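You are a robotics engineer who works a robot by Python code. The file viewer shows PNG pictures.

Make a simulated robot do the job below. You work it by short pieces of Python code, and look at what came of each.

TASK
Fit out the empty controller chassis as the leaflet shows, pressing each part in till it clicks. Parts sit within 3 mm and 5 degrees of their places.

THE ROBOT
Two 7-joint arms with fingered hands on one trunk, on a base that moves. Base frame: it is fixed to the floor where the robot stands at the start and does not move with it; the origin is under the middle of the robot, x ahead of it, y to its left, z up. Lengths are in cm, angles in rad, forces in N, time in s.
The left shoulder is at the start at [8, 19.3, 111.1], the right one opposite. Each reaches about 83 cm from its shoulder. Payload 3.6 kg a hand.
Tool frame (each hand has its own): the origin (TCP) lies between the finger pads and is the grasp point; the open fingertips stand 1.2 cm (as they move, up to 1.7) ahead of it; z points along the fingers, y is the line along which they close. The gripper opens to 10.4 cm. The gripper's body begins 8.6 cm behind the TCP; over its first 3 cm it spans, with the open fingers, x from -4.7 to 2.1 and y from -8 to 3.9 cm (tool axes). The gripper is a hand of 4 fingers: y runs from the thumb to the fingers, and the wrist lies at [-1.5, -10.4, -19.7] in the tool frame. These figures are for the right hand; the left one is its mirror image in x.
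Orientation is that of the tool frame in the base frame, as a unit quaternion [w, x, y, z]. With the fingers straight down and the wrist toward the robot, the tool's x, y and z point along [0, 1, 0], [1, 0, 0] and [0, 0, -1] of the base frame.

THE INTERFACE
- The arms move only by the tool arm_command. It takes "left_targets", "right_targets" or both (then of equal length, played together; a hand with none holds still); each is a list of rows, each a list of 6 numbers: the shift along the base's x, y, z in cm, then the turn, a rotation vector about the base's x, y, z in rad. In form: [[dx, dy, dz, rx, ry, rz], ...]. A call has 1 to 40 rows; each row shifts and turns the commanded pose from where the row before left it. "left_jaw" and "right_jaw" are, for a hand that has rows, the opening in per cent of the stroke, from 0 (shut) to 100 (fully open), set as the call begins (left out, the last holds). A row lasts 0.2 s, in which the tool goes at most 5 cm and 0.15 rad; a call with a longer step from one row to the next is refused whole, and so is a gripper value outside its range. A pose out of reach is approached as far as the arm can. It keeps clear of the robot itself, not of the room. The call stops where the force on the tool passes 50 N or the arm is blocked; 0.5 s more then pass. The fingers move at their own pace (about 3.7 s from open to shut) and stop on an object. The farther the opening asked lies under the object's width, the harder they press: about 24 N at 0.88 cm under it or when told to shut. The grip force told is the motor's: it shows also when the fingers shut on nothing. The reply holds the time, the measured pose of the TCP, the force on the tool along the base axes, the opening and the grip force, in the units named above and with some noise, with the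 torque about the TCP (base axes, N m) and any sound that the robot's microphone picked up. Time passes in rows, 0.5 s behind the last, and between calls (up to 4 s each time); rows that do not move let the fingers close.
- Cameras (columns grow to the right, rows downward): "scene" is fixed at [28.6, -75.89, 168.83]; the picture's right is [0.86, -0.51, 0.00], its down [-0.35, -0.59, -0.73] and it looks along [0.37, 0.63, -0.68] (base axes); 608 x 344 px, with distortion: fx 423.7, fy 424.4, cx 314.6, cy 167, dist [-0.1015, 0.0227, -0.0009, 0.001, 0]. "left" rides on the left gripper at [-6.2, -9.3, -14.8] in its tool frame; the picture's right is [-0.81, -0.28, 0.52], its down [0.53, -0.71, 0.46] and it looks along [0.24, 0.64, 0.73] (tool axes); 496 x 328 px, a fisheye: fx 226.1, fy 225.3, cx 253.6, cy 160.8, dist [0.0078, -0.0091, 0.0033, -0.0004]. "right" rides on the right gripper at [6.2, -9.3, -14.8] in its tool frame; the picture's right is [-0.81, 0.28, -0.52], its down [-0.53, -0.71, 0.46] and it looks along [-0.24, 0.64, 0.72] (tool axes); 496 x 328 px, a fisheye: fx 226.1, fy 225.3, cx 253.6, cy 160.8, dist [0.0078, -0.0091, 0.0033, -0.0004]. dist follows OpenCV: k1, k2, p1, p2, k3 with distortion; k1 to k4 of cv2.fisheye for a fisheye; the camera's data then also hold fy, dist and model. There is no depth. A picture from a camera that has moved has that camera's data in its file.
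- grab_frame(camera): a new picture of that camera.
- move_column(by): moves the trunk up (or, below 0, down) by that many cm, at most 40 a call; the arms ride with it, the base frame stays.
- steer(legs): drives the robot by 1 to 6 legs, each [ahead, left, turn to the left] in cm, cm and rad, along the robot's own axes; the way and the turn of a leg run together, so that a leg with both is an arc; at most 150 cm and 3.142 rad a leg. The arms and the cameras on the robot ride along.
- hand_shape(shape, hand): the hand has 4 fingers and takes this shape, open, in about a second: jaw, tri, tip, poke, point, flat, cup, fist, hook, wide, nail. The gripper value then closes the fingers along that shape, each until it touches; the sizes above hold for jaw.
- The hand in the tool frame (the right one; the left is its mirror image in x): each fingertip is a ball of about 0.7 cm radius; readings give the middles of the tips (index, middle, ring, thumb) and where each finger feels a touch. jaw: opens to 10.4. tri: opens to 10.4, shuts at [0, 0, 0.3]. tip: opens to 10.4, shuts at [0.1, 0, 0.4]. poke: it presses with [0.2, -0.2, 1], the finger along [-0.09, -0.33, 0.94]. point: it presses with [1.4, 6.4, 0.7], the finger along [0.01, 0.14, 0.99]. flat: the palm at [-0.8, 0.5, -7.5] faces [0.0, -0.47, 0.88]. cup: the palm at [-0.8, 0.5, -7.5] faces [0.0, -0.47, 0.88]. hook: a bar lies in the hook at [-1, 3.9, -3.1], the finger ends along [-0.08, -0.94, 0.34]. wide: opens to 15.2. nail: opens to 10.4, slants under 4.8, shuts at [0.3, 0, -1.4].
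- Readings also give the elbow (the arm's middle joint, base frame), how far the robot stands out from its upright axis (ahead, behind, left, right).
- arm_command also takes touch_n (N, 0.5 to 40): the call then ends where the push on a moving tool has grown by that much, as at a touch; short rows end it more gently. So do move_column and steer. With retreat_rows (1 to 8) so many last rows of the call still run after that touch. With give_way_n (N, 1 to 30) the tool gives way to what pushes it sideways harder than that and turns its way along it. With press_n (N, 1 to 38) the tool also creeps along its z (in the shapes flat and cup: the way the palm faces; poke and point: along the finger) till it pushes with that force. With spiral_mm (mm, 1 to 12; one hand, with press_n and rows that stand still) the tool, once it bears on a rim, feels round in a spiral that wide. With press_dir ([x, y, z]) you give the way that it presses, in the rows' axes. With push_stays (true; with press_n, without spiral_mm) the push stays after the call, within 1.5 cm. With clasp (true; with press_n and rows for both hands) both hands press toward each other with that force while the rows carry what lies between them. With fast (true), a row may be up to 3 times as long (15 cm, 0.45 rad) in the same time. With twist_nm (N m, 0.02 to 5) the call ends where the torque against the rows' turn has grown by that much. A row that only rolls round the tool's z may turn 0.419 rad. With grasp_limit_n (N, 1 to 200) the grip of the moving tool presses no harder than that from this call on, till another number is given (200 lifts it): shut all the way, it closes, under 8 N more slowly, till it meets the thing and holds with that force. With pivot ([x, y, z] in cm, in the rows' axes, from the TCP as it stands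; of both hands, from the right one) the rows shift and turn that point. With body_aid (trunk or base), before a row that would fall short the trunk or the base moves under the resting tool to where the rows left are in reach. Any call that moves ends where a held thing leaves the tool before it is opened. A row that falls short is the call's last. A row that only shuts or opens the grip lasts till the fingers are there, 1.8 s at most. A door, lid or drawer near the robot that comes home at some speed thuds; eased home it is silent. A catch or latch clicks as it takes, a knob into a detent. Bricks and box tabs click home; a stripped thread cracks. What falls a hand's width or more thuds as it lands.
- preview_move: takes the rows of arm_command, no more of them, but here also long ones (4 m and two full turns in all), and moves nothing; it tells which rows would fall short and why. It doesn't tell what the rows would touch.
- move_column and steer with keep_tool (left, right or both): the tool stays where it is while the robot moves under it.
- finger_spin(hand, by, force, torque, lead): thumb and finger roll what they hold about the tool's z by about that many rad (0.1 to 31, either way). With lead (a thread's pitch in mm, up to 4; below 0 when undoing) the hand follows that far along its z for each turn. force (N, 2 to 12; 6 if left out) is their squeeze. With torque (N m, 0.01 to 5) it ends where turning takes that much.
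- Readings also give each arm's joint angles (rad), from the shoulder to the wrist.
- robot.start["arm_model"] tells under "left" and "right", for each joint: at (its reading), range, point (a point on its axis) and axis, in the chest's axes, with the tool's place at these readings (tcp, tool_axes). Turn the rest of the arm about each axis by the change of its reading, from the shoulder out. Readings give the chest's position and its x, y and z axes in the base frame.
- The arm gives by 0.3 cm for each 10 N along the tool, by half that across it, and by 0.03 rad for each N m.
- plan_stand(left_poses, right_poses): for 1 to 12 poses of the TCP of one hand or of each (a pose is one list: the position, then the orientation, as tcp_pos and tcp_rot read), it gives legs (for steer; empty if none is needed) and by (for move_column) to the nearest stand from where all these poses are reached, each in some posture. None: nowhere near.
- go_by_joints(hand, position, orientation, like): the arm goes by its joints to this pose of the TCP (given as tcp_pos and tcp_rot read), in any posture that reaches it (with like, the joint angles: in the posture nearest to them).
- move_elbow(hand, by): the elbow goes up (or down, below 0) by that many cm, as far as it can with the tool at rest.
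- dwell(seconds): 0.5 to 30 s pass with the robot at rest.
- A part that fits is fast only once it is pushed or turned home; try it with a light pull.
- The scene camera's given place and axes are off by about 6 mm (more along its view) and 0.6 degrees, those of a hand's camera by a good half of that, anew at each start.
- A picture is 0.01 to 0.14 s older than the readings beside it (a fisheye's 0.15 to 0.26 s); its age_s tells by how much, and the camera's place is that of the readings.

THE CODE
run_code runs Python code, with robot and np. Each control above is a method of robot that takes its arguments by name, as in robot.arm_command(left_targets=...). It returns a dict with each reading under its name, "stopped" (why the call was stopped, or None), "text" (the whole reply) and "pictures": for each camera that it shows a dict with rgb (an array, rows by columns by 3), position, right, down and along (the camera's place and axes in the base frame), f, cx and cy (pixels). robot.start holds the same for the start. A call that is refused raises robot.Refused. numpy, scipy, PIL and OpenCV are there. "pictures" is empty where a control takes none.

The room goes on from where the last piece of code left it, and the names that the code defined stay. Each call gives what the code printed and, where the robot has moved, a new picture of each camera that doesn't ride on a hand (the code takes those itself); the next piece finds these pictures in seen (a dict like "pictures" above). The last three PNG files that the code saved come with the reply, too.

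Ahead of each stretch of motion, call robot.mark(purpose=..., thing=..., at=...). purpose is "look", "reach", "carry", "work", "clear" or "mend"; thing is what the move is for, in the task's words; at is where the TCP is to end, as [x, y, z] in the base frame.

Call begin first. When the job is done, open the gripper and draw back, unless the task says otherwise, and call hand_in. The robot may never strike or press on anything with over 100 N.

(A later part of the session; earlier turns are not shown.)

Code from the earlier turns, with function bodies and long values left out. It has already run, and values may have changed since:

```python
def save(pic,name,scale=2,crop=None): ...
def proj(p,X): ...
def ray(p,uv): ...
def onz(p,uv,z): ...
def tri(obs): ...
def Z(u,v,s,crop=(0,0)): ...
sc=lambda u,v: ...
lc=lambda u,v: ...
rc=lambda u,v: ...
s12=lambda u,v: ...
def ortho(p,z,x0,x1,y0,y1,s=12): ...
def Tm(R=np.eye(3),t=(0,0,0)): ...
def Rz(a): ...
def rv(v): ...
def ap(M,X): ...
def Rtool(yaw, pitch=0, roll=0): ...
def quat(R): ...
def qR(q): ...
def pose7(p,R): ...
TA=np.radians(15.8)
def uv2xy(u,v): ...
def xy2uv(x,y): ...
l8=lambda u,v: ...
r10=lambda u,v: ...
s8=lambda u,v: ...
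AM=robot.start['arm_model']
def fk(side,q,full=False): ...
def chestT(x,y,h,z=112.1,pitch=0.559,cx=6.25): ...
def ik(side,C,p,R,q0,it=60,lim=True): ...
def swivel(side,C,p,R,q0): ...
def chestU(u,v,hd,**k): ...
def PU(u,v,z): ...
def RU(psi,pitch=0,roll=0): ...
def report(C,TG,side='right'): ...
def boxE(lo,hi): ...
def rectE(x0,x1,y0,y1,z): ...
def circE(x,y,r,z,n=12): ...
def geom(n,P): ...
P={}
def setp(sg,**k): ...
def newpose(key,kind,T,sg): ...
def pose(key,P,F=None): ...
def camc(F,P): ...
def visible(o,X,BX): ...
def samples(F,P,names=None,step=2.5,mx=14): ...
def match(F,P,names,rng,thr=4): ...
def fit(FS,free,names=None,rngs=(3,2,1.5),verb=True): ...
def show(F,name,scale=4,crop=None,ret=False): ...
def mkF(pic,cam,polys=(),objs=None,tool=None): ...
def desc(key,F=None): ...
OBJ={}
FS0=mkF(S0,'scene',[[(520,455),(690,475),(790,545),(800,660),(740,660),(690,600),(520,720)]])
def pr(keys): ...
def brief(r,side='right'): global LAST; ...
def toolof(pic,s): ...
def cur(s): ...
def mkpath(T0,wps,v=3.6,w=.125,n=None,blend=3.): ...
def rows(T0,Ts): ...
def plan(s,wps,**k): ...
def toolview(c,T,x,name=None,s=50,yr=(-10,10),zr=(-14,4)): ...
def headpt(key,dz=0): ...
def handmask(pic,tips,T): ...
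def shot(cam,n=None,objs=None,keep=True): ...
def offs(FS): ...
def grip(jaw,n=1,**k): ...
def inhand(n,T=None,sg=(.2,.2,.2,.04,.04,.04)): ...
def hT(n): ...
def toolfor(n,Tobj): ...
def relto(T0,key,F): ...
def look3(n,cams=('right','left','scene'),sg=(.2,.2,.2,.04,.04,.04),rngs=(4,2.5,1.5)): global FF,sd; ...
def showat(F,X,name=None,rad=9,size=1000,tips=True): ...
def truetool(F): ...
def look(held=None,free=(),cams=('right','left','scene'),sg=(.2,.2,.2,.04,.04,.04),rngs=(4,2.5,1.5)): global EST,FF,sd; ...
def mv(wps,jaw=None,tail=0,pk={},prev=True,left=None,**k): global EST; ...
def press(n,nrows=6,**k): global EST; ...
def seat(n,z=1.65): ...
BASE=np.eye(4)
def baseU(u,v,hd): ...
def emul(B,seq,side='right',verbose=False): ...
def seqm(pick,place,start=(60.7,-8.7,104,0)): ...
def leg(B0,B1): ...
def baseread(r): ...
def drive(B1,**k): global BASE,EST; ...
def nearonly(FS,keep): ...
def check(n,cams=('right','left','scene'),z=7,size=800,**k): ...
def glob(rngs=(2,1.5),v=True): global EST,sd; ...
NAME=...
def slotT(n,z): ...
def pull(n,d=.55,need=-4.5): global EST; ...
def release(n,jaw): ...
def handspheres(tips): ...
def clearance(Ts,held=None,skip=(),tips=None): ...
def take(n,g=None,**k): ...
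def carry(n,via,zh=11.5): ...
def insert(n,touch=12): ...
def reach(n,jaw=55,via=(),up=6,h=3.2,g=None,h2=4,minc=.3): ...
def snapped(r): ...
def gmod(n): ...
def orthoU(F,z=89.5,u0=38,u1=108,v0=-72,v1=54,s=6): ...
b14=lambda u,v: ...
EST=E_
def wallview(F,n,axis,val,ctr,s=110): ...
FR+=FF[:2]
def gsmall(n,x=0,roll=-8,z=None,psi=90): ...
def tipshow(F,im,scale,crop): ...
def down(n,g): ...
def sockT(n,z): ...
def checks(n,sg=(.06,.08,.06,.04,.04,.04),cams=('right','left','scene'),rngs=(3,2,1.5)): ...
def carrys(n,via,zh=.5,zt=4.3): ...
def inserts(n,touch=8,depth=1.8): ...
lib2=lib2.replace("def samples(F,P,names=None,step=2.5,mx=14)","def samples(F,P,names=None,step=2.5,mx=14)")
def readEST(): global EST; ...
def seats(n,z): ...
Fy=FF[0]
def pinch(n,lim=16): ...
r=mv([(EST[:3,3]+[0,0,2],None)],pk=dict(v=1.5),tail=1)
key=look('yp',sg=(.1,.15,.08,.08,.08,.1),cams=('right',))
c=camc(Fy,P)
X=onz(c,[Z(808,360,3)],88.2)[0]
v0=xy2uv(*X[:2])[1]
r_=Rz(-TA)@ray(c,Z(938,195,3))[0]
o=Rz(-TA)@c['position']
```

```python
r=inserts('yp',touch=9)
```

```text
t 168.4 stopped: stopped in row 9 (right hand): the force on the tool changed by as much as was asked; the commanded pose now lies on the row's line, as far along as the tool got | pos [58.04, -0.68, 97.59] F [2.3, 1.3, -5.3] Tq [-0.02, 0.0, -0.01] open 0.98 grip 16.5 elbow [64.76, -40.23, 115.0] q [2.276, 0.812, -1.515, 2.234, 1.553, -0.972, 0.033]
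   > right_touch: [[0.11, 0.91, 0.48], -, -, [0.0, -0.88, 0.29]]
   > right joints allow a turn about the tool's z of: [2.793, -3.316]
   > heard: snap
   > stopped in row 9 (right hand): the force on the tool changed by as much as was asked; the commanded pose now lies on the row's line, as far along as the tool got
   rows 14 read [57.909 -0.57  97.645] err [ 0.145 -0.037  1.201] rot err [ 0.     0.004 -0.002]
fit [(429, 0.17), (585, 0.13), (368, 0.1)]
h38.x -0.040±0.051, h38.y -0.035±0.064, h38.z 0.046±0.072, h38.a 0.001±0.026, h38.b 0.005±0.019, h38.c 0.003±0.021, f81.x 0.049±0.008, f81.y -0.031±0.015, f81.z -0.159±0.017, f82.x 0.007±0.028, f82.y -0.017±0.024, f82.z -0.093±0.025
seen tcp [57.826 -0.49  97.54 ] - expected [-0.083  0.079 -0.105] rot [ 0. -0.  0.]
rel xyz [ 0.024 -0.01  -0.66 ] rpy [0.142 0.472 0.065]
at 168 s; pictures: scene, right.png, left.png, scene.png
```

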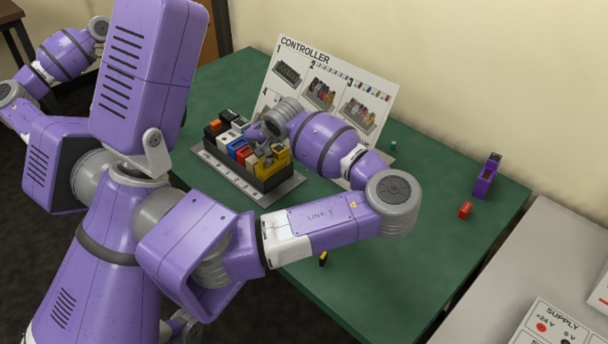

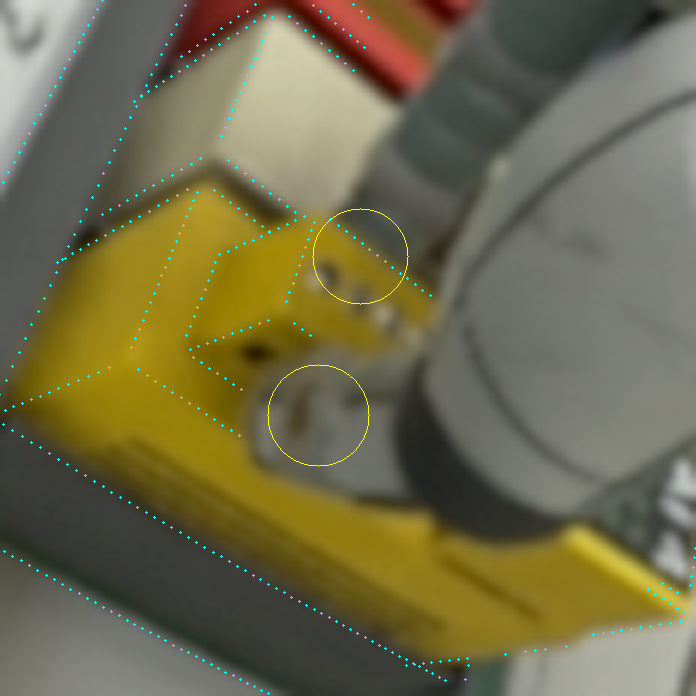

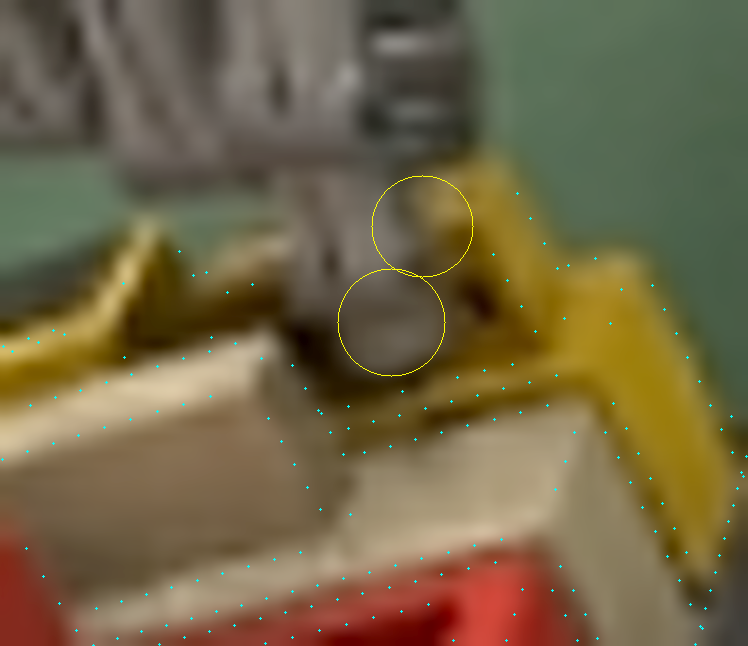

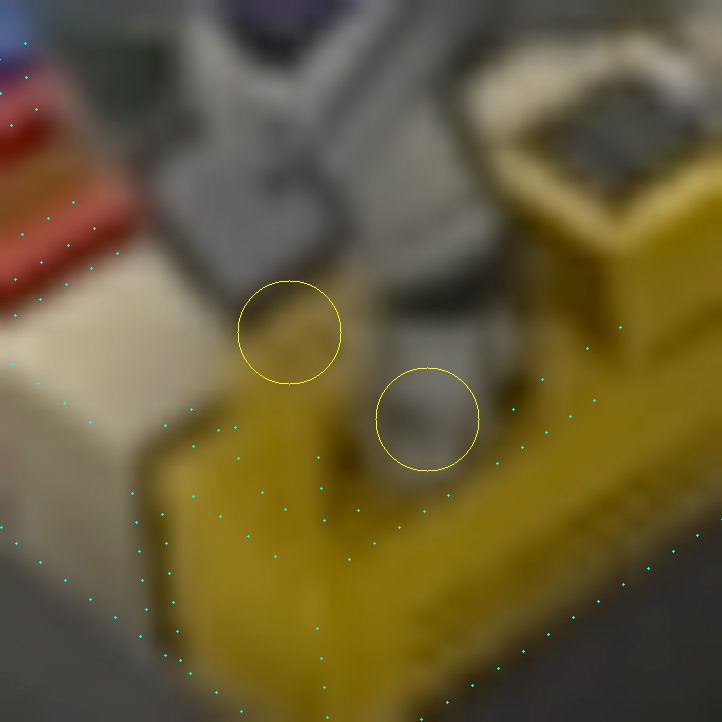

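```python
release('yp',25);readEST();EST[2,3]+=.2;seats('yp',-.7)
lib2=lib2.replace("        E=[]\n    return np.array(E","        E=[];B+=[((87.6-.29*(k+1)*2,-25.7,k*2),(87.7-.29*k*2,-1.5,k*2+2)) for k in range(10)]\n    return np.array(E");exec(lib2)
def armclear(B,side,T,q0,ez):
    C=B@chestT(0,0,0);o=swivel(side,C,T[:3,3],T[:3,:3],q0)
    if o is None:return None
    sg=1 if side=='right' else -1;sh=ap(C,AM[side]['point'][1]);wr=ap(T,[-1.5*sg,-10.4,-19.7])
    o=[x for x in o if sg*np.cross((wr-sh),(x[1]-sh))[2]<0];x=min(o,key=lambda x:abs(x[1][2]-ez));el=x[1]
    pts=np.array([wr+(el-wr)*f for f in(0,.3,.45,.6,.8,1)]);rad=np.array([6.1,6.2,6.6,6,5,6.5]);out={}
    for n in('leaf','pur'):
        X=ap(np.linalg.inv(pose(n,P)),pts);out[n]=round(float((np.min([np.linalg.norm(np.maximum(0,np.maximum(lo-X,X-hi)),axis=1) for lo,hi in geom(n,P)[1]],0)-rad).min()),1)
    return out,'dist %.1f'%np.linalg.norm(wr-sh),'margin %.2f'%x[0],np.round(x[2],2)
st0=(55.4,-16.3,103,90.6,0,-8)
for st in[(19.6,-38.9,25),(22,-36,18),(24,-34,10),(19,-36,25)]:
    B=baseU(*st);print(st,xy2uv(*ap(B,[8,-19.3,0])[:2]))
    for rl in(-8,-18):
        bt=(92.1,-30.65,90.1,95,0,rl)
        s=[(84,-59,100,95,0,-8),(84,-59,90.1,95,0,-8),(82,-57,98,95,0,-8),(60,-35,103,92,0,-8),(55.5,-8.7,103,90.6,0,-8),(55.5,-8.7,97.5,90.6,0,-8),(55.5,-8.7,103,90.6,0,-8),(66,-46,100,92,0,-8),(91,-44,94,95,0,rl),(92.1,-30.65,94,95,0,rl),bt]
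        T=Tm(RU(*bt[3:]),PU(*bt[:3]));print('  ',rl,emul(B,s),armclear(B,'right',T,LAST['right_joint angles'],109),clearance([T],skip=['bat']))
```

```text
t 170.9 stopped: None | pos [58.06, -0.66, 97.55] F [-0.8, -0.2, 0.4] Tq [0.01, 0.04, -0.03] open 2.29 grip 0.1 elbow [64.93, -39.95, 114.76] q [2.272, 0.812, -1.515, 2.234, 1.552, -0.969, 0.031]
   > left_mean force: [-0.19, 0.0, 0.06]
   > right_mean force: [0.14, 0.02, -0.13]
   > right joints allow a turn about the tool's z of: [2.443, -3.316]
   tips [[-0.01, 2.06, 0.46], [-0.89, -0.37, -4.73], [-2.46, -0.76, -5.54], [-0.01, -2.09, 0.25]]
(19.6, -38.9, 25) [ 35.007 -53.011]
   -8 OK ({'leaf': 3.2, 'pur': 14.4}, 'dist 58.1', 'margin 0.71', array([ 2.03,  0.58, -1.34,  0.74,  1.91, -1.22, -1.2 ])) {'leaf': (2.8, 0, 17), 'wall': (5.5,), 'pur': (14.5, 0, 0), 'rp': (19.5, 0, 4), 'ch': (26.1, 0, 16)}
   -18 OK ({'leaf': 1.6, 'pur': 14.4}, 'dist 54.7', 'margin 0.94', array([ 2.03,  0.73, -1.43,  1.06,  1.85, -0.99, -1.11])) {'leaf': (1.5, 0, 0), 'wall': (8.9,), 'pur': (15.1, 0, 0), 'rp': (18.3, 0, 4), 'ch': (24.9, 0, 16)}
(22, -36, 18) [ 35.572 -51.883]
   -8 OK ({'leaf': 3.2, 'pur': 14.3}, 'dist 57.3', 'margin 0.80', array([ 2.05,  0.52, -1.41,  0.83,  1.96, -1.19, -1.18])) {'leaf': (2.8, 0, 17), 'wall': (5.5,), 'pur': (14.5, 0, 0), 'rp': (19.5, 0, 4), 'ch': (26.1, 0, 16)}
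   -18 OK ({'leaf': 1.6, 'pur': 14.2}, 'dist 53.9', 'margin 0.94', array([ 2.02,  0.65, -1.43,  1.12,  1.84, -0.99, -1.09])) {'leaf': (1.5, 0, 0), 'wall': (8.9,), 'pur': (15.1, 0, 0), 'rp': (18.3, 0, 4), 'ch': (24.9, 0, 16)}
(24, -34, 10) [ 35.23  -51.618]
   -8 OK ({'leaf': 3.2, 'pur': 14.4}, 'dist 57.6', 'margin 0.76', array([ 2.05,  0.37, -1.4 ,  0.8 ,  1.95, -1.21, -1.2 ])) {'leaf': (2.8, 0, 17), 'wall': (5.5,), 'pur': (14.5, 0, 0), 'rp': (19.5, 0, 4), 'ch': (26.1, 0, 16)}
   -18 OK ({'leaf': 1.6, 'pur': 14.5}, 'dist 54.2', 'margin 0.91', array([ 2.06,  0.51, -1.49,  1.1 ,  1.89, -0.98, -1.12])) {'leaf': (1.5, 0, 0), 'wall': (8.9,), 'pur': (15.1, 0, 0), 'rp': (18.3, 0, 4), 'ch': (24.9, 0, 16)}
(19, -36, 25) [ 34.407 -50.111]
   -8 OK ({'leaf': 3.2, 'pur': 14.6}, 'dist 58.1', 'margin 0.70', array([ 2.02,  0.63, -1.33,  0.73,  1.93, -1.25, -1.25])) {'leaf': (2.8, 0, 17), 'wall': (5.5,), 'pur': (14.5, 0, 0), 'rp': (19.5, 0, 4), 'ch': (26.1, 0, 16)}
   -18 OK ({'leaf': 1.6, 'pur': 14.7}, 'dist 54.7', 'margin 0.95', array([ 2.02,  0.78, -1.42,  1.06,  1.89, -1.01, -1.17])) {'leaf': (1.5, 0, 0), 'wall': (8.9,), 'pur': (15.1, 0, 0), 'rp': (18.3, 0, 4), 'ch': (24.9, 0, 16)}
at 171 s; pictures: scene
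```

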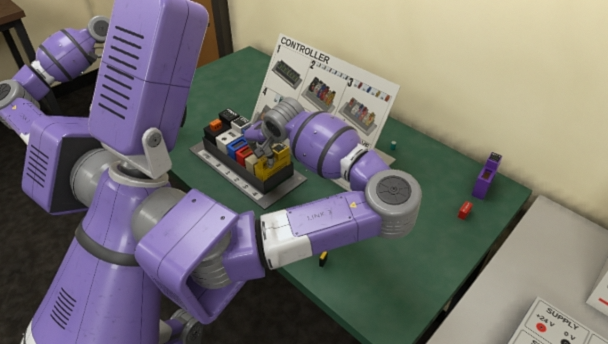

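```python
c9=camc(FR[9],P);c13=camc(FR[13],P);c2=camc(FR[2],P);c3=camc(FR[3],P)
for nm,ob in(('nb leaflet foot',[(c9,Z(1077,292,4)),(c13,Z(847,216,3))]),('nb leaflet top',[(c2,Z(1085,230,3)),(c3,Z(1307,312,3))]),('nb box',[(c9,Z(1095,367,4)),(c13,Z(918,296,3))])):
    X,e=tri(ob);print(nm,xy2uv(*X[:2]),X[2],e)
ST2=baseU(22,-36,18)
p,R=gsmall('rp',x=-.4);T=Tm(R,p);print(armclear(ST2,'right',T,LAST['right_joint angles'],109))
q=armclear(ST2,'right',T,LAST['right_joint angles'],109)[-1];e=ap(ST2@chestT(0,0,0),fk('right',q,True)[1][3]);print('elbow',xy2uv(*e[:2]),e[2])
Th=BASE@np.linalg.inv(ST2)@Tm(R,p+[-2,-.6,9]);print(xy2uv(*Th[:2,3]),Th[2,3])
```

```text
nb leaflet foot [ 80.322 -92.412] 88.0661027990987 [array([-0.,  0.]), array([ 0., -0.])]
nb leaflet top [ 95.772 -92.71 ] 114.02703990110994 [array([ 0. , -0.1]), array([-0. ,  0.1])]
nb box [ 70.685 -83.383] 92.10159691996364 [array([-0.5,  0.6]), array([ 0.3, -0.5])]
({'leaf': 28.2, 'pur': 13.9}, 'dist 51.1', 'margin 0.67', array([ 1.9 ,  1.29, -1.3 ,  1.32,  2.11, -1.34, -1.44]))
elbow [ 55.202 -76.171] 109.2162664032922
[ 69.825 -53.307] 99.13972743282834
at 171 s; pictures: none, as the robot has not moved
```

```python
robot.mark(purpose='reach',thing='red plug',at=list(map(float,p)))
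w=[(EST[:3,3]+[0,0,5],None),(Th[:3,3],Th[:3,:3])];print(clearance(mkpath(EST,w)[2:]))
r=mv(w,jaw=34);assert not r['stopped']
r=drive(ST2);assert not r['stopped']
r=mv([(p+[0,0,5],R),(p+[0,0,2.8],R)],pk=dict(v=2.5,blend=1.5),tail=2)
look(free=['rp']);print(desc('rp'));cr=(0,0,400,328);save(tipshow(FF[0],show(FF[0],'',3,cr,True),3,cr),'r.png',1);show(FF[1],'l.png',3)
```

```text
{'yp': (3.5, 0, 17), 'yel': (3.6, 1, 17), 'bei': (4.7, 0, 17), 'red': (7.3, 0, 17), 'ch': (8.3, 1, 17)}
t 174.4 stopped: None | pos [81.56, -32.4, 99.29] F [-0.4, 0.1, 0.5] Tq [0.0, -0.02, 0.02] open 3.02 grip 0.1 elbow [56.68, -53.71, 111.89] q [2.15, 1.335, -1.342, 1.398, 2.11, -1.497, -1.279]
   > right joints allow a turn about the tool's z of: [4.014, -1.92]
   rows 15 read [ 81.512 -32.365  99.304] err [-0.189 -0.084  0.165] rot err [-0.004  0.001  0.001]
t 176.7 stopped: None | pos [94.4, -34.44, 99.24] F [1.4, 0.0, 1.8] Tq [-0.02, 0.0, -0.02] open 3.02 grip 0.1 elbow [72.99, -59.15, 112.35] q [2.149, 1.337, -1.342, 1.403, 2.108, -1.496, -1.278]
base [30.69, -28.35, 0.585] [ 30.827 -28.668] wanted [ 30.971 -28.65 ] 0.5899212871740833 tcp uv [ 81.434 -58.841] left [43.11, 26.44, 102.03]
t 178.4 stopped: None | pos [96.72, -34.03, 92.95] F [0.0, -0.9, 0.7] Tq [0.0, 0.0, -0.01] open 3.02 grip 0.0 elbow [73.77, -57.77, 110.33] q [2.009, 1.285, -1.361, 1.302, 2.114, -1.388, -1.41]
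   > left_mean force: [-0.03, -0.03, 0.16]
   > right_mean force: [0.24, -0.31, 0.31]
   > right joints allow a turn about the tool's z of: [4.014, -1.745]
   rows 8 read [ 96.633 -34.014  92.948] err [-0.029 -0.056  0.008] rot err [-0.003  0.     0.001]
fit [(197, 0.18), (692, 0.16), (79, 0.15)]
rp.x -0.258±0.037, rp.y 0.475±0.016, rp.c -0.008±0.011, f83.x 0.083±0.033, f83.y 0.086±0.031, f83.z -0.060±0.028, f84.x 0.016±0.019, f84.y -0.073±0.013, f84.z 0.015±0.018
seen tcp [ 96.628 -33.912  92.885] - expected [-0.034  0.046 -0.054] rot [-0.003  0.     0.001]
xyz [ 96.957 -33.861  87.87 ] uv [ 84.074 -58.981] rpy [ 0.     0.    20.842]
at 178 s; pictures: scene, r.png, l.png
```

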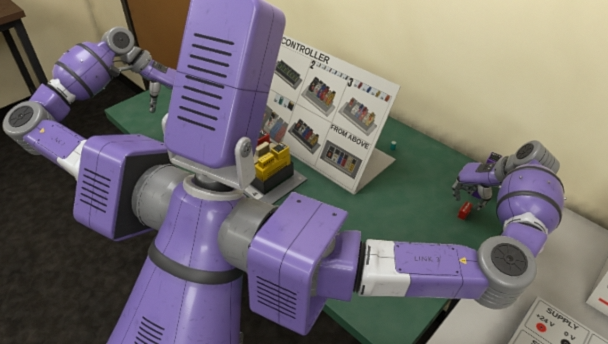

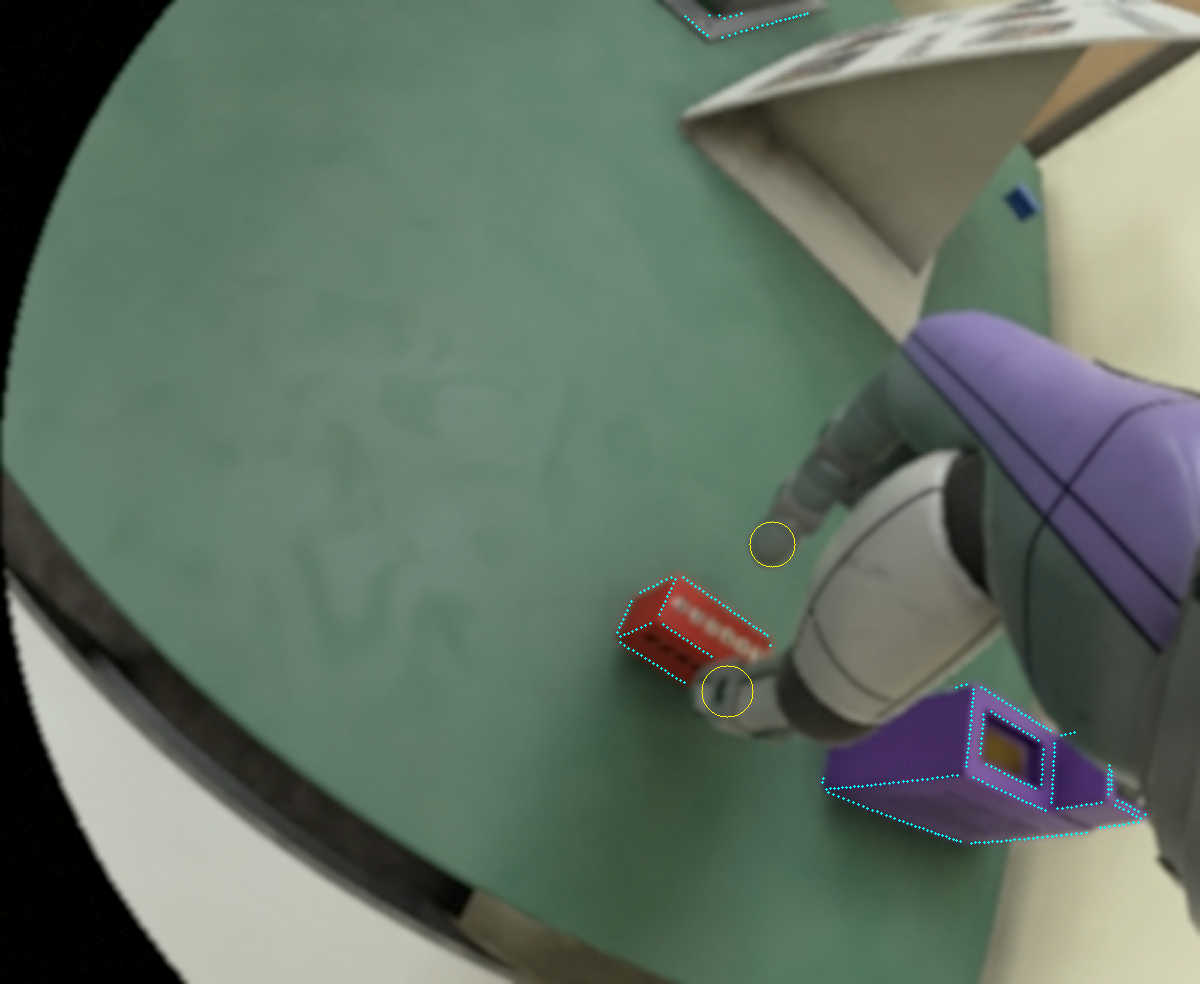

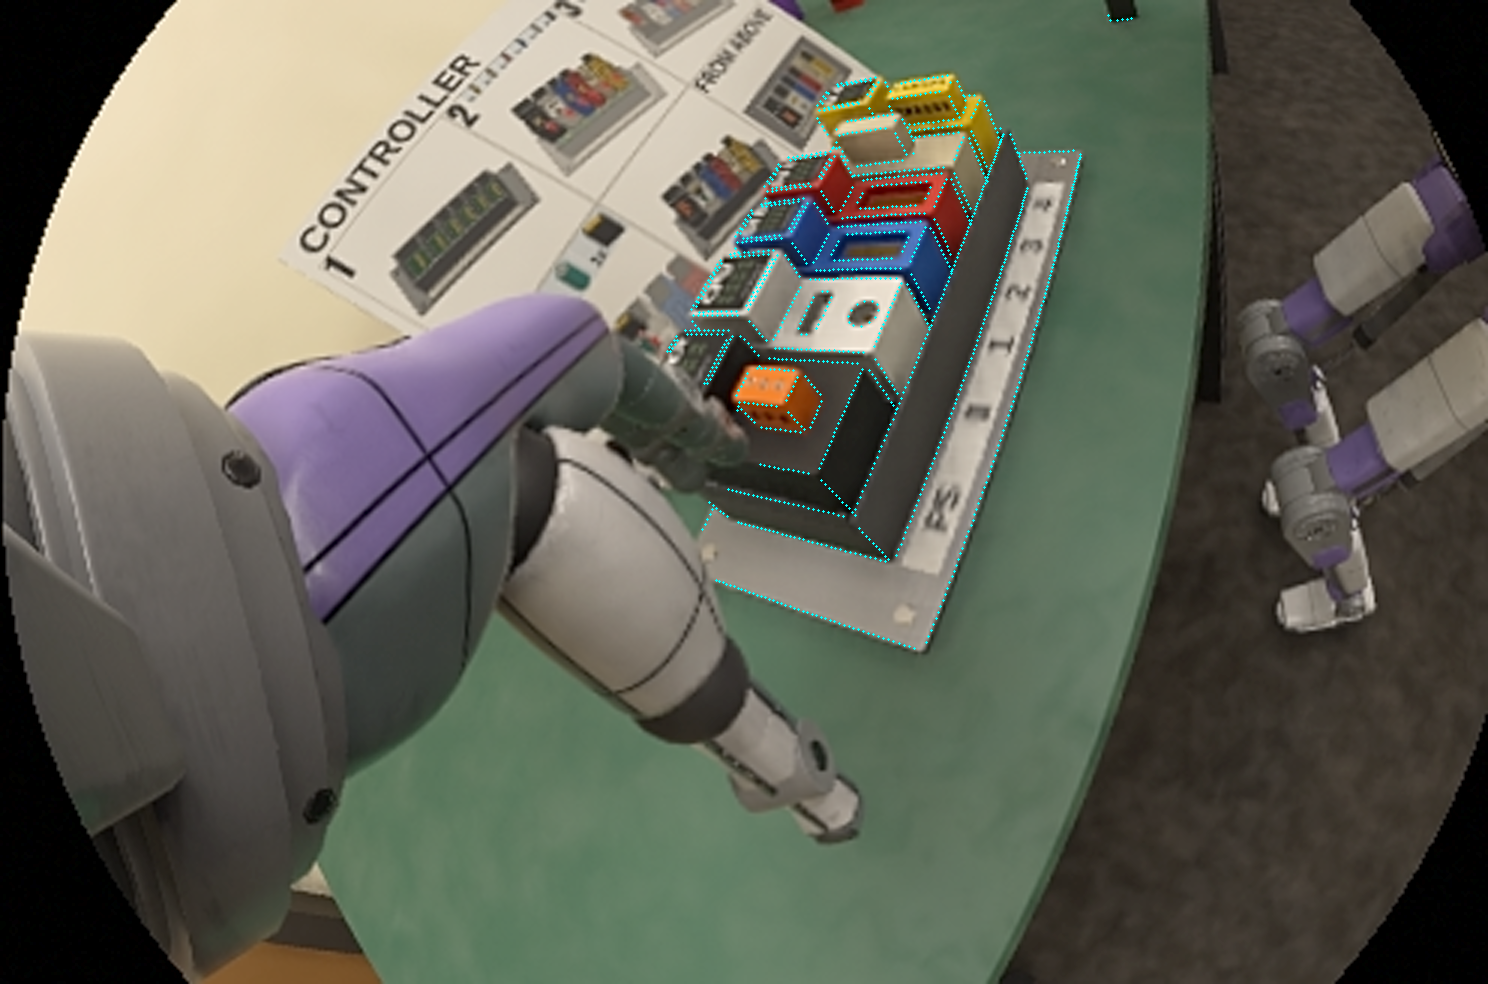

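```python
Fb=FF[0];Fl2=FF[1]
def pinch(n,lim=16):
    T=pose(OBJ[n],P);grip(0,n=1,grasp_limit_n=lim);inhand(n,np.linalg.inv(EST)@T)
    key=look(n,sg=(.06,.15,.05,.03,.03,.03),cams=('right',));print(relto(T,key,FF[0])[1])
    showat(FF[0],EST[:3,3]-[0,0,1],rad=5,size=700)
down('rp',gsmall('rp',x=-.45));pinch('rp')
assert LAST['right_opening']>.7
carrys('rp',[(EST[:3,3]+[0,0,3],None),(PU(70,-50,99),RU(93,0,-8)),(PU(56.5,-28,103),RU(91,0,-8))])
print(LAST['right_fingertips'])
```

```text
corr [-0.091 -0.109 -2.746]
t 180.2 stopped: None | pos [96.56, -34.29, 90.17] F [0.2, -0.1, -0.4] Tq [0.02, 0.01, -0.02] open 3.02 grip 0.0 elbow [73.71, -58.28, 109.86] q [1.946, 1.292, -1.367, 1.309, 2.124, -1.332, -1.45]
   > right joints allow a turn about the tool's z of: [3.84, -1.745]
   rows 7 read [ 96.524 -34.206  90.167] err [-0.013 -0.186  0.028] rot err [-0.005 -0.001 -0.001]
fit [(120, 0.2), (698, 0.16), (89, 0.16)]
rp.x -0.285±0.044, rp.y 0.500±0.023, rp.c 0.002±0.016, f85.x -0.028±0.040, f85.y 0.065±0.038, f85.z 0.048±0.033, f86.x 0.021±0.019, f86.y -0.074±0.013, f86.z 0.006±0.018
seen tcp [ 96.46  -34.058  90.213] - expected [-0.076 -0.037  0.073] rot [-0.005 -0.001 -0.001]
grasp point in tool [-0.073  0.008  0.084]
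t 181.7 stopped: None | pos [96.55, -34.25, 90.14] F [-0.5, -0.2, -0.1] Tq [-0.01, -0.04, 0.0] open 1.18 grip 15.9 elbow [73.63, -58.15, 109.42] q [1.944, 1.292, -1.367, 1.309, 2.124, -1.33, -1.45]
   > left_mean force: [-0.2, -0.17, -0.25]
   > right_mean force: [0.25, 0.18, 0.42]
   > right_touch: [[0.21, 0.74, 0.36], -, -, [0.04, -1.13, 0.3]]
   > right joints allow a turn about the tool's z of: [3.84, -1.745]
   tips [[0.18, 1.12, 0.4], [-0.91, -0.33, -5.3], [-2.53, -0.74, -6.02], [-0.04, -1.56, 0.21]]
fit [(120, 0.15)]
h40.x -0.035±0.034, h40.y -0.195±0.048, h40.z -0.008±0.046, h40.a -0.030±0.017, h40.b 0.007±0.015, h40.c 0.039±0.014, f87.x -0.016±0.040, f87.y 0.028±0.039, f87.z 0.013±0.033
seen tcp [ 96.463 -34.053  90.15 ] - expected [ 0.003  0.005 -0.063] rot [ 0. -0. -0.]
rel xyz [-0.03  -0.191 -0.072] rpy [-1.711  0.429  2.249]
{'red': (0.5, 22, 'held'), 'bei': (1.1, 22, 20), 'blue': (1.4, 22, 'held'), 'yel': (2.6, 16, 'held'), 'yp': (3.1, 17, 'held')}
t 186.9 stopped: None | pos [55.83, 6.67, 98.94] F [-0.4, 0.4, -0.1] Tq [0.0, -0.02, -0.03] open 1.15 grip 15.7 elbow [75.98, -26.38, 117.16] q [2.307, 0.22, -1.499, 1.991, 1.271, -1.107, 0.623]
   > left_mean force: [0.21, 0.44, -0.14]
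   > right_mean force: [-0.32, -0.04, -0.18]
   > right_touch: [[0.22, 0.67, 0.36], -, -, [0.11, -1.11, 0.26]]
   > right joints allow a turn about the tool's z of: [2.094, -2.269]
   rows 25 read [55.789  6.653 98.97 ] err [ 0.103 -0.143  0.086] rot err [ 0.006 -0.002  0.003]
fit [(661, 0.2), (615, 0.19), (104, 0.13)]
h41.x -0.121±0.029, h41.y -0.059±0.037, h41.z 0.081±0.036, h41.a 0.005±0.017, h41.b 0.016±0.013, h41.c -0.016±0.014, f88.x 0.089±0.006, f88.y 0.164±0.007, f88.z -0.174±0.013, f89.x 0.010±0.021, f89.y -0.080±0.013, f89.z 0.024±0.020
seen tcp [55.837  6.8   98.827] - expected [ 0.151  0.003 -0.057] rot [ 0.006 -0.002  0.003]
rel xyz [ 0.034 -0.086  0.525] rpy [ 0.574  0.719 -0.74 ]
[[0.18, 1.12, 0.4], [-0.91, -0.31, -5.9], [-2.61, -0.44, -6.52], [0.16, -1.6, 0.36]]
at 187 s; pictures: scene, right.png, left.png, scene.png
```

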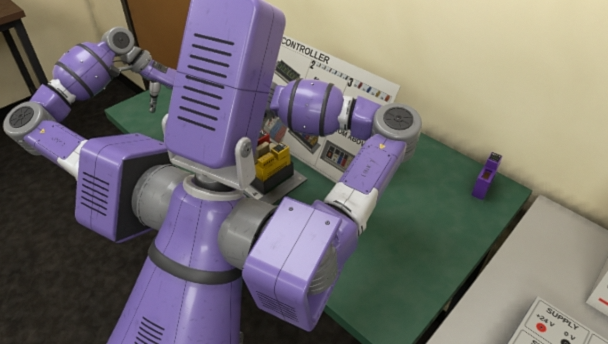

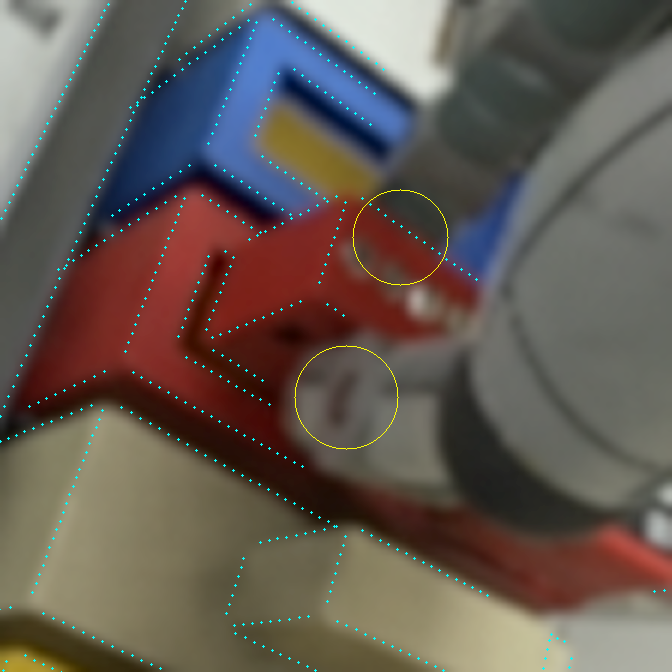

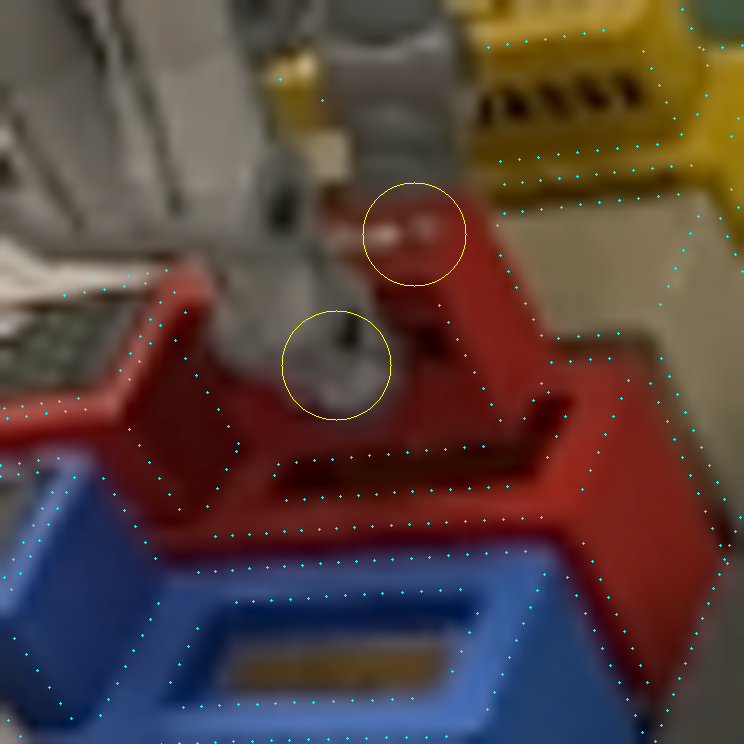

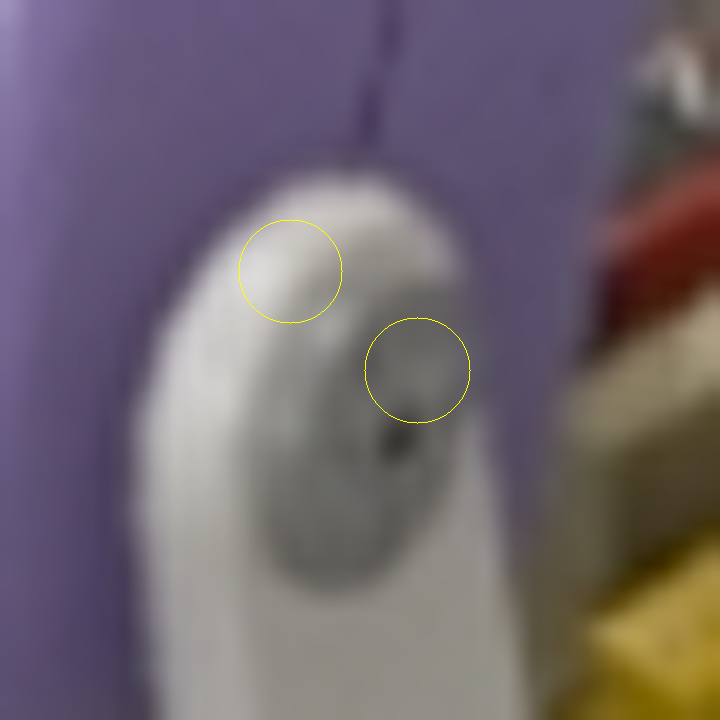

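```python
r=inserts('rp',touch=9)
```

```text
t 189.6 stopped: stopped in row 11 (right hand): the force on the tool changed by as much as was asked; the commanded pose now lies on the row's line, as far along as the tool got | pos [55.76, 6.94, 97.65] F [1.2, 0.6, 2.5] Tq [0.01, 0.02, 0.05] open 1.15 grip 15.9 elbow [75.88, -26.41, 116.35] q [2.293, 0.211, -1.531, 1.99, 1.243, -1.091, 0.625]
   > right_touch: [[0.22, 0.73, 0.34], -, -, [0.12, -1.09, 0.38]]
   > right joints allow a turn about the tool's z of: [1.92, -2.094]
   > heard: snap
   > stopped in row 11 (right hand): the force on the tool changed by as much as was asked; the commanded pose now lies on the row's line, as far along as the tool got
   rows 14 read [55.783  6.875 97.62 ] err [ 0.038 -0.006  1.125] rot err [ 0.001  0.006 -0.003]
fit [(616, 0.17), (580, 0.19), (101, 0.13)]
h42.x -0.086±0.043, h42.y -0.043±0.050, h42.z 0.117±0.060, h42.a 0.007±0.024, h42.b 0.023±0.017, h42.c -0.007±0.016, f90.x -0.032±0.007, f90.y 0.148±0.008, f90.z -0.065±0.013, f91.x 0.014±0.022, f91.y -0.042±0.013, f91.z -0.010±0.022
seen tcp [55.775  6.958 97.526] - expected [-0.009  0.083 -0.095] rot [ 0. -0.  0.]
rel xyz [-0.047  0.026 -0.655] rpy [ 0.512  1.644 -0.569]
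at 190 s; pictures: scene, right.png, left.png, scene.png
```

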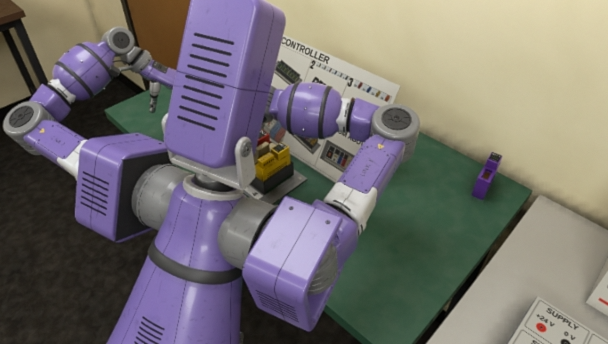

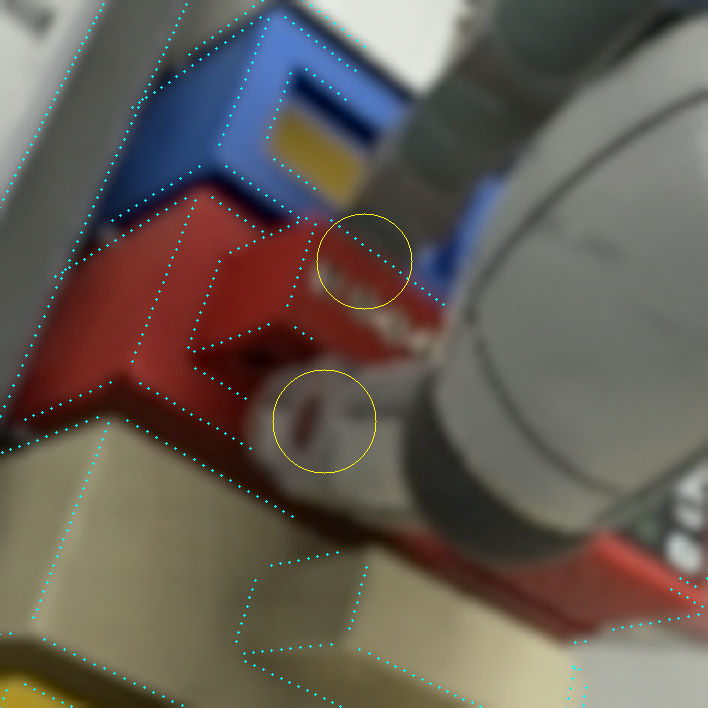

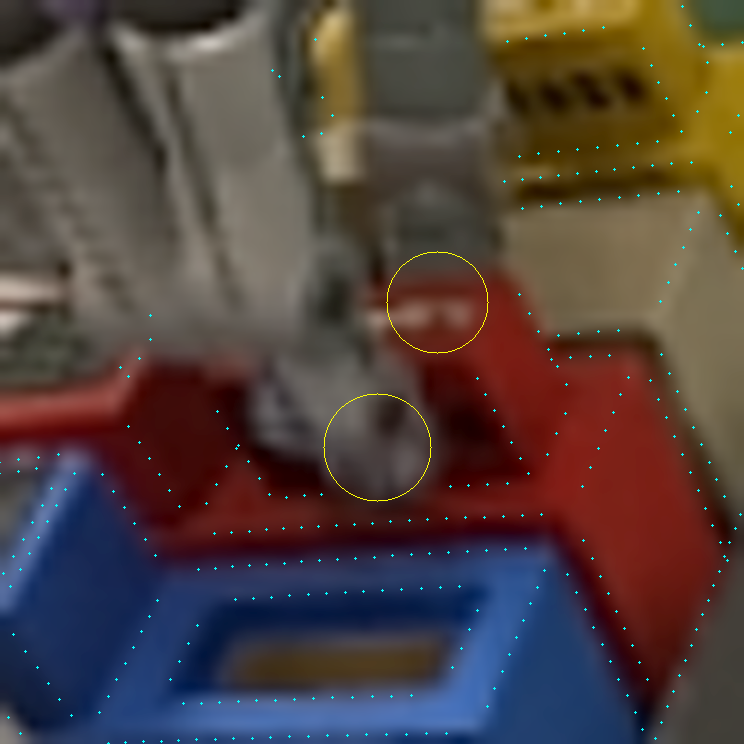

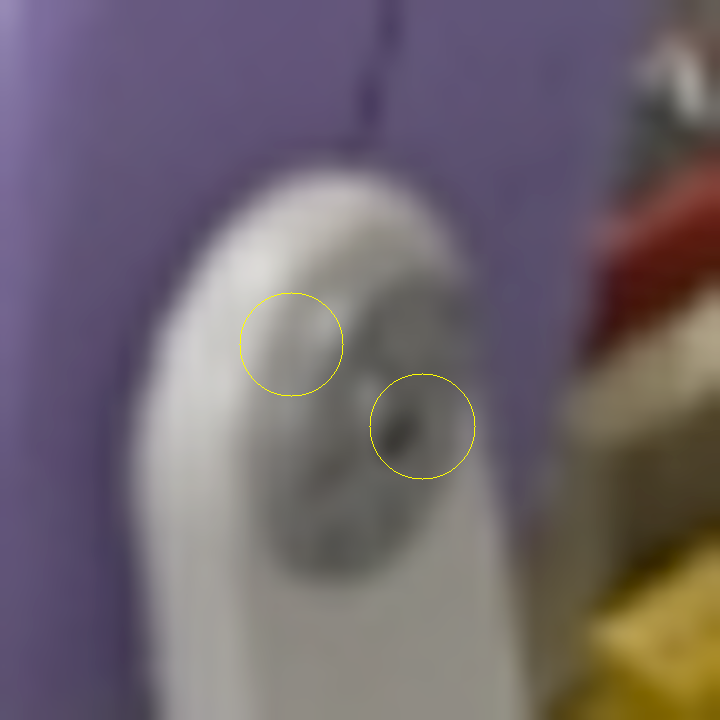

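```python
assert pull('rp',.5,-2.5)
release('rp',25);readEST();EST[2,3]+=.2;seats('rp',-.7)
cs=camc(FS0,P);cb=camc(Fb,P);cy=camc(Fy,P)
X,e=tri([(cs,s8(912,1360)),(cb,Z(678,120,3)),(cy,Z(384,358,3))]);print('bottom corner',xy2uv(*X[:2]),X[2],e);v0=xy2uv(*X[:2])[1]
for c,uvp in((cs,s8(1283,484)),(cb,Z(1200,36,3)),(cy,Z(1200,132,3)),(cy,Z(900,190,3))):
    r_=Rz(-TA)@ray(c,uvp)[0];o=Rz(-TA)@c['position'];print(o+r_*(v0-o[1])/r_[1])
newpose('bp','w',Tm(Rz(TA),[*uv2xy(96.8,12.6),0]),(1,1,0,0,0,.3));OBJ['bp']='bp'
for F in(Fb,FR[15]):F['objs']['bp']='bp'
fit([Fb,FR[15]],['bp'],names=['bp'],rngs=(3,2,1.5));print(desc('bp'))
showat(Fb,pose('bp',P)[:3,3],'b.png',rad=8,size=700,tips=False)
pb=pose('bat',P)[:3,3]+[0,0,2.25];ub=xy2uv(*pb[:2])
for ori in[(95,0,-8),(103,0,-6),(100,4,-7)]:
    Rb=RU(*ori);w=[(EST[:3,3]+[0,0,5],None),(PU(59,-28,102),None),(PU(70,-46,98),RU(92,0,-8)),(PU(89,-43,95),Rb),(PU(ub[0],-37,93.6),Rb),(pb+[0,0,2.8],Rb)]
    Ts=mkpath(EST,w);print(ori,len(Ts),clearance(Ts[2:]),robot.preview_move(right_targets=rows(EST,Ts)+[[0,0,-2.8,0,0,0]])['text'][:120])
    print([armclear(BASE,'right',T,LAST['right_joint angles'],113)[0]['leaf'] for T in Ts[8::2]+Ts[-1:]])
```

```text
t 190.5 stopped: None | pos [55.92, 6.83, 97.8] F [2.3, 1.9, -6.3] Tq [0.04, -0.03, 0.04] open 1.12 grip 15.8 elbow [75.88, -26.41, 116.35] q [2.295, 0.211, -1.527, 1.99, 1.248, -1.094, 0.621]
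   > left_mean force: [0.23, -0.1, -0.2]
   > right_mean force: [1.44, 2.92, -5.68]
   > right_touch: [[0.21, 0.77, 0.29], -, -, [0.25, -0.98, 0.25]]
   > right joints allow a turn about the tool's z of: [1.92, -2.094]
   pull: rose 0.28431896050118155 force [1.44, 2.92, -5.68]
t 192.8 stopped: None | pos [55.83, 6.72, 97.74] F [0.4, 0.0, 0.0] Tq [-0.03, 0.02, -0.01] open 2.71 grip 0.0 elbow [75.47, -26.32, 116.63] q [2.292, 0.213, -1.527, 1.99, 1.243, -1.094, 0.623]
   > left_mean force: [-0.08, 0.04, 0.16]
   > right_mean force: [0.29, 0.34, 0.45]
   > right joints allow a turn about the tool's z of: [1.92, -2.094]
   tips [[-0.07, 2.03, 0.37], [-0.95, -0.33, -4.9], [-2.48, -0.69, -5.6], [-0.04, -2.06, 0.26]]
bottom corner [ 69.482 -34.606] 88.2590856763742 [array([-0.4, -0.8]), array([-0.5, -0.1]), array([-0.4,  2.1])]
[ 83.79  -34.606 114.925]
[ 83.179 -34.606 112.101]
[ 80.632 -34.606 108.161]
[ 77.306 -34.606 101.993]
fit [(14, 0.16), (4, 0.04)]
xyz [89.91  38.426 87.87 ] uv [96.976 12.494] rpy [0.    0.    9.307]
(95, 0, -8) 25 {'bat': (1.7, 20, 17), 'leaf': (2.8, 22, 0), 'bei': (3.3, 1, 17), 'yel': (3.4, 2, 17), 'yp': (3.5, 2, 17)} every row is in reach
right fingertips at the last pose, as now bent (base frame): [[96.3, -2.4, 89.9], [97.3, -4.7, 95.
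[19.3, 17.9, 18.5, 17.6, 14.2, 12.6, 9.2, 4.5, 2.9, 2.9]
(103, 0, -6) 25 {'bat': (1.7, 21, 17), 'bei': (3.3, 1, 17), 'yel': (3.4, 2, 17), 'wall': (3.4,), 'yp': (3.5, 2, 17)} every row is in reach
right fingertips at the last pose, as now bent (base frame): [[96.0, -2.5, 89.9], [97.5, -4.6, 95.
[19.3, 17.9, 18.5, 17.4, 13.9, 12.6, 9.9, 4.7, 2.5, 2.5]
(100, 4, -7) 25 {'bat': (1.9, 20, 17), 'bei': (3.3, 1, 17), 'yel': (3.4, 2, 17), 'yp': (3.5, 2, 17), 'rp': (3.8, 0, 17)} every row is in reach
right fingertips at the last pose, as now bent (base frame): [[96.1, -2.5, 90.0], [97.6, -4.9, 95.
[19.3, 17.9, 18.5, 17.6, 14.7, 13.8, 11.0, 6.4, 4.4, 4.4]
at 193 s; pictures: scene, b.png
```

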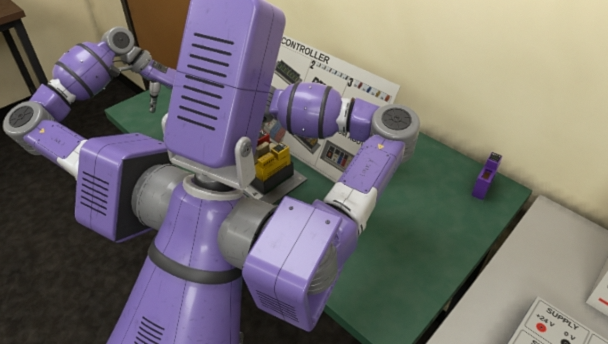

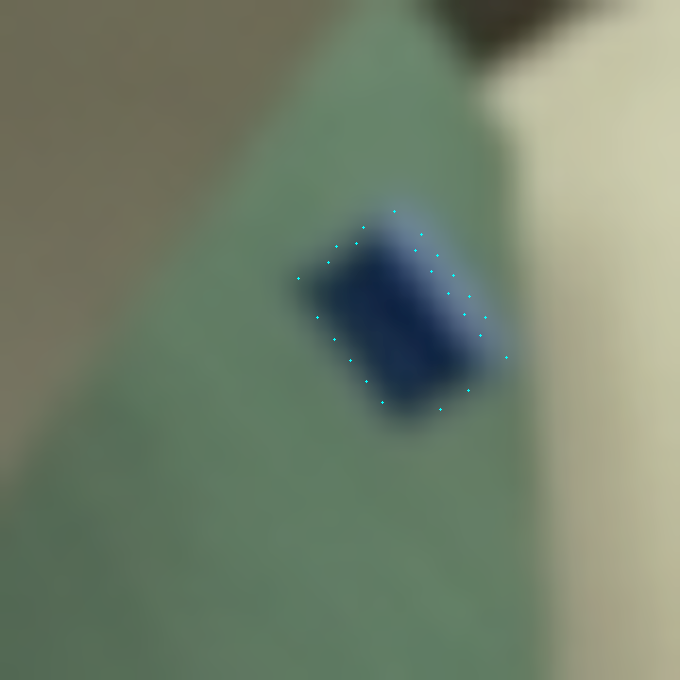

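```python
Rb=RU(97,3,-8);w=[(EST[:3,3]+[0,0,5],None),(PU(59,-28,102),None),(PU(70,-46,98),RU(92,0,-8)),(PU(89,-43,95),Rb),(PU(ub[0],-37,93.6),Rb),(pb+[0,0,2.8],Rb)]
robot.mark(purpose='reach',thing='battery',at=list(map(float,pb)))
r=mv(w,jaw=30,tail=2,pk=dict(v=3.3));assert not r['stopped']
look(free=['bat']);print(desc('bat'));cr=(0,0,450,328);save(tipshow(FF[0],show(FF[0],'',3,cr,True),3,cr),'r.png',1);showat(FF[0],pb,'b.png',rad=5,size=700);showat(FF[2],pb,'s.png',rad=8,size=700)
```

```text
t 198.8 stopped: None | pos [96.99, -4.36, 93.04] F [-0.5, 0.6, 0.2] Tq [-0.05, 0.0, -0.04] open 3.14 grip 0.0 elbow [78.85, -35.33, 110.15] q [2.07, 0.52, -1.375, 0.796, 2.0, -1.243, -1.229]
   > left_mean force: [0.03, -0.46, -0.07]
   > right_mean force: [0.27, 0.39, -0.19]
   > right joints allow a turn about the tool's z of: [3.142, -0.175]
   rows 29 read [96.927 -4.43  93.12 ] err [-0.022 -0.014  0.2  ] rot err [-0.003 -0.004 -0.003]
fit [(39, 0.16), (688, 0.17), (122, 0.15)]
bat.x -0.543±0.063, bat.y 0.042±0.075, f92.x -0.045±0.055, f92.y 0.043±0.072, f92.z 0.008±0.055, f93.x 0.015±0.019, f93.y -0.073±0.013, f93.z -0.009±0.018
seen tcp [96.818 -4.457 93.208] - expected [-0.131 -0.041  0.287] rot [-0.003 -0.004 -0.003]
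xyz [96.917 -4.578 87.87 ] uv [ 92.009 -30.794] rpy [0. 0. 0.]
at 199 s; pictures: scene, r.png, b.png, s.png
```

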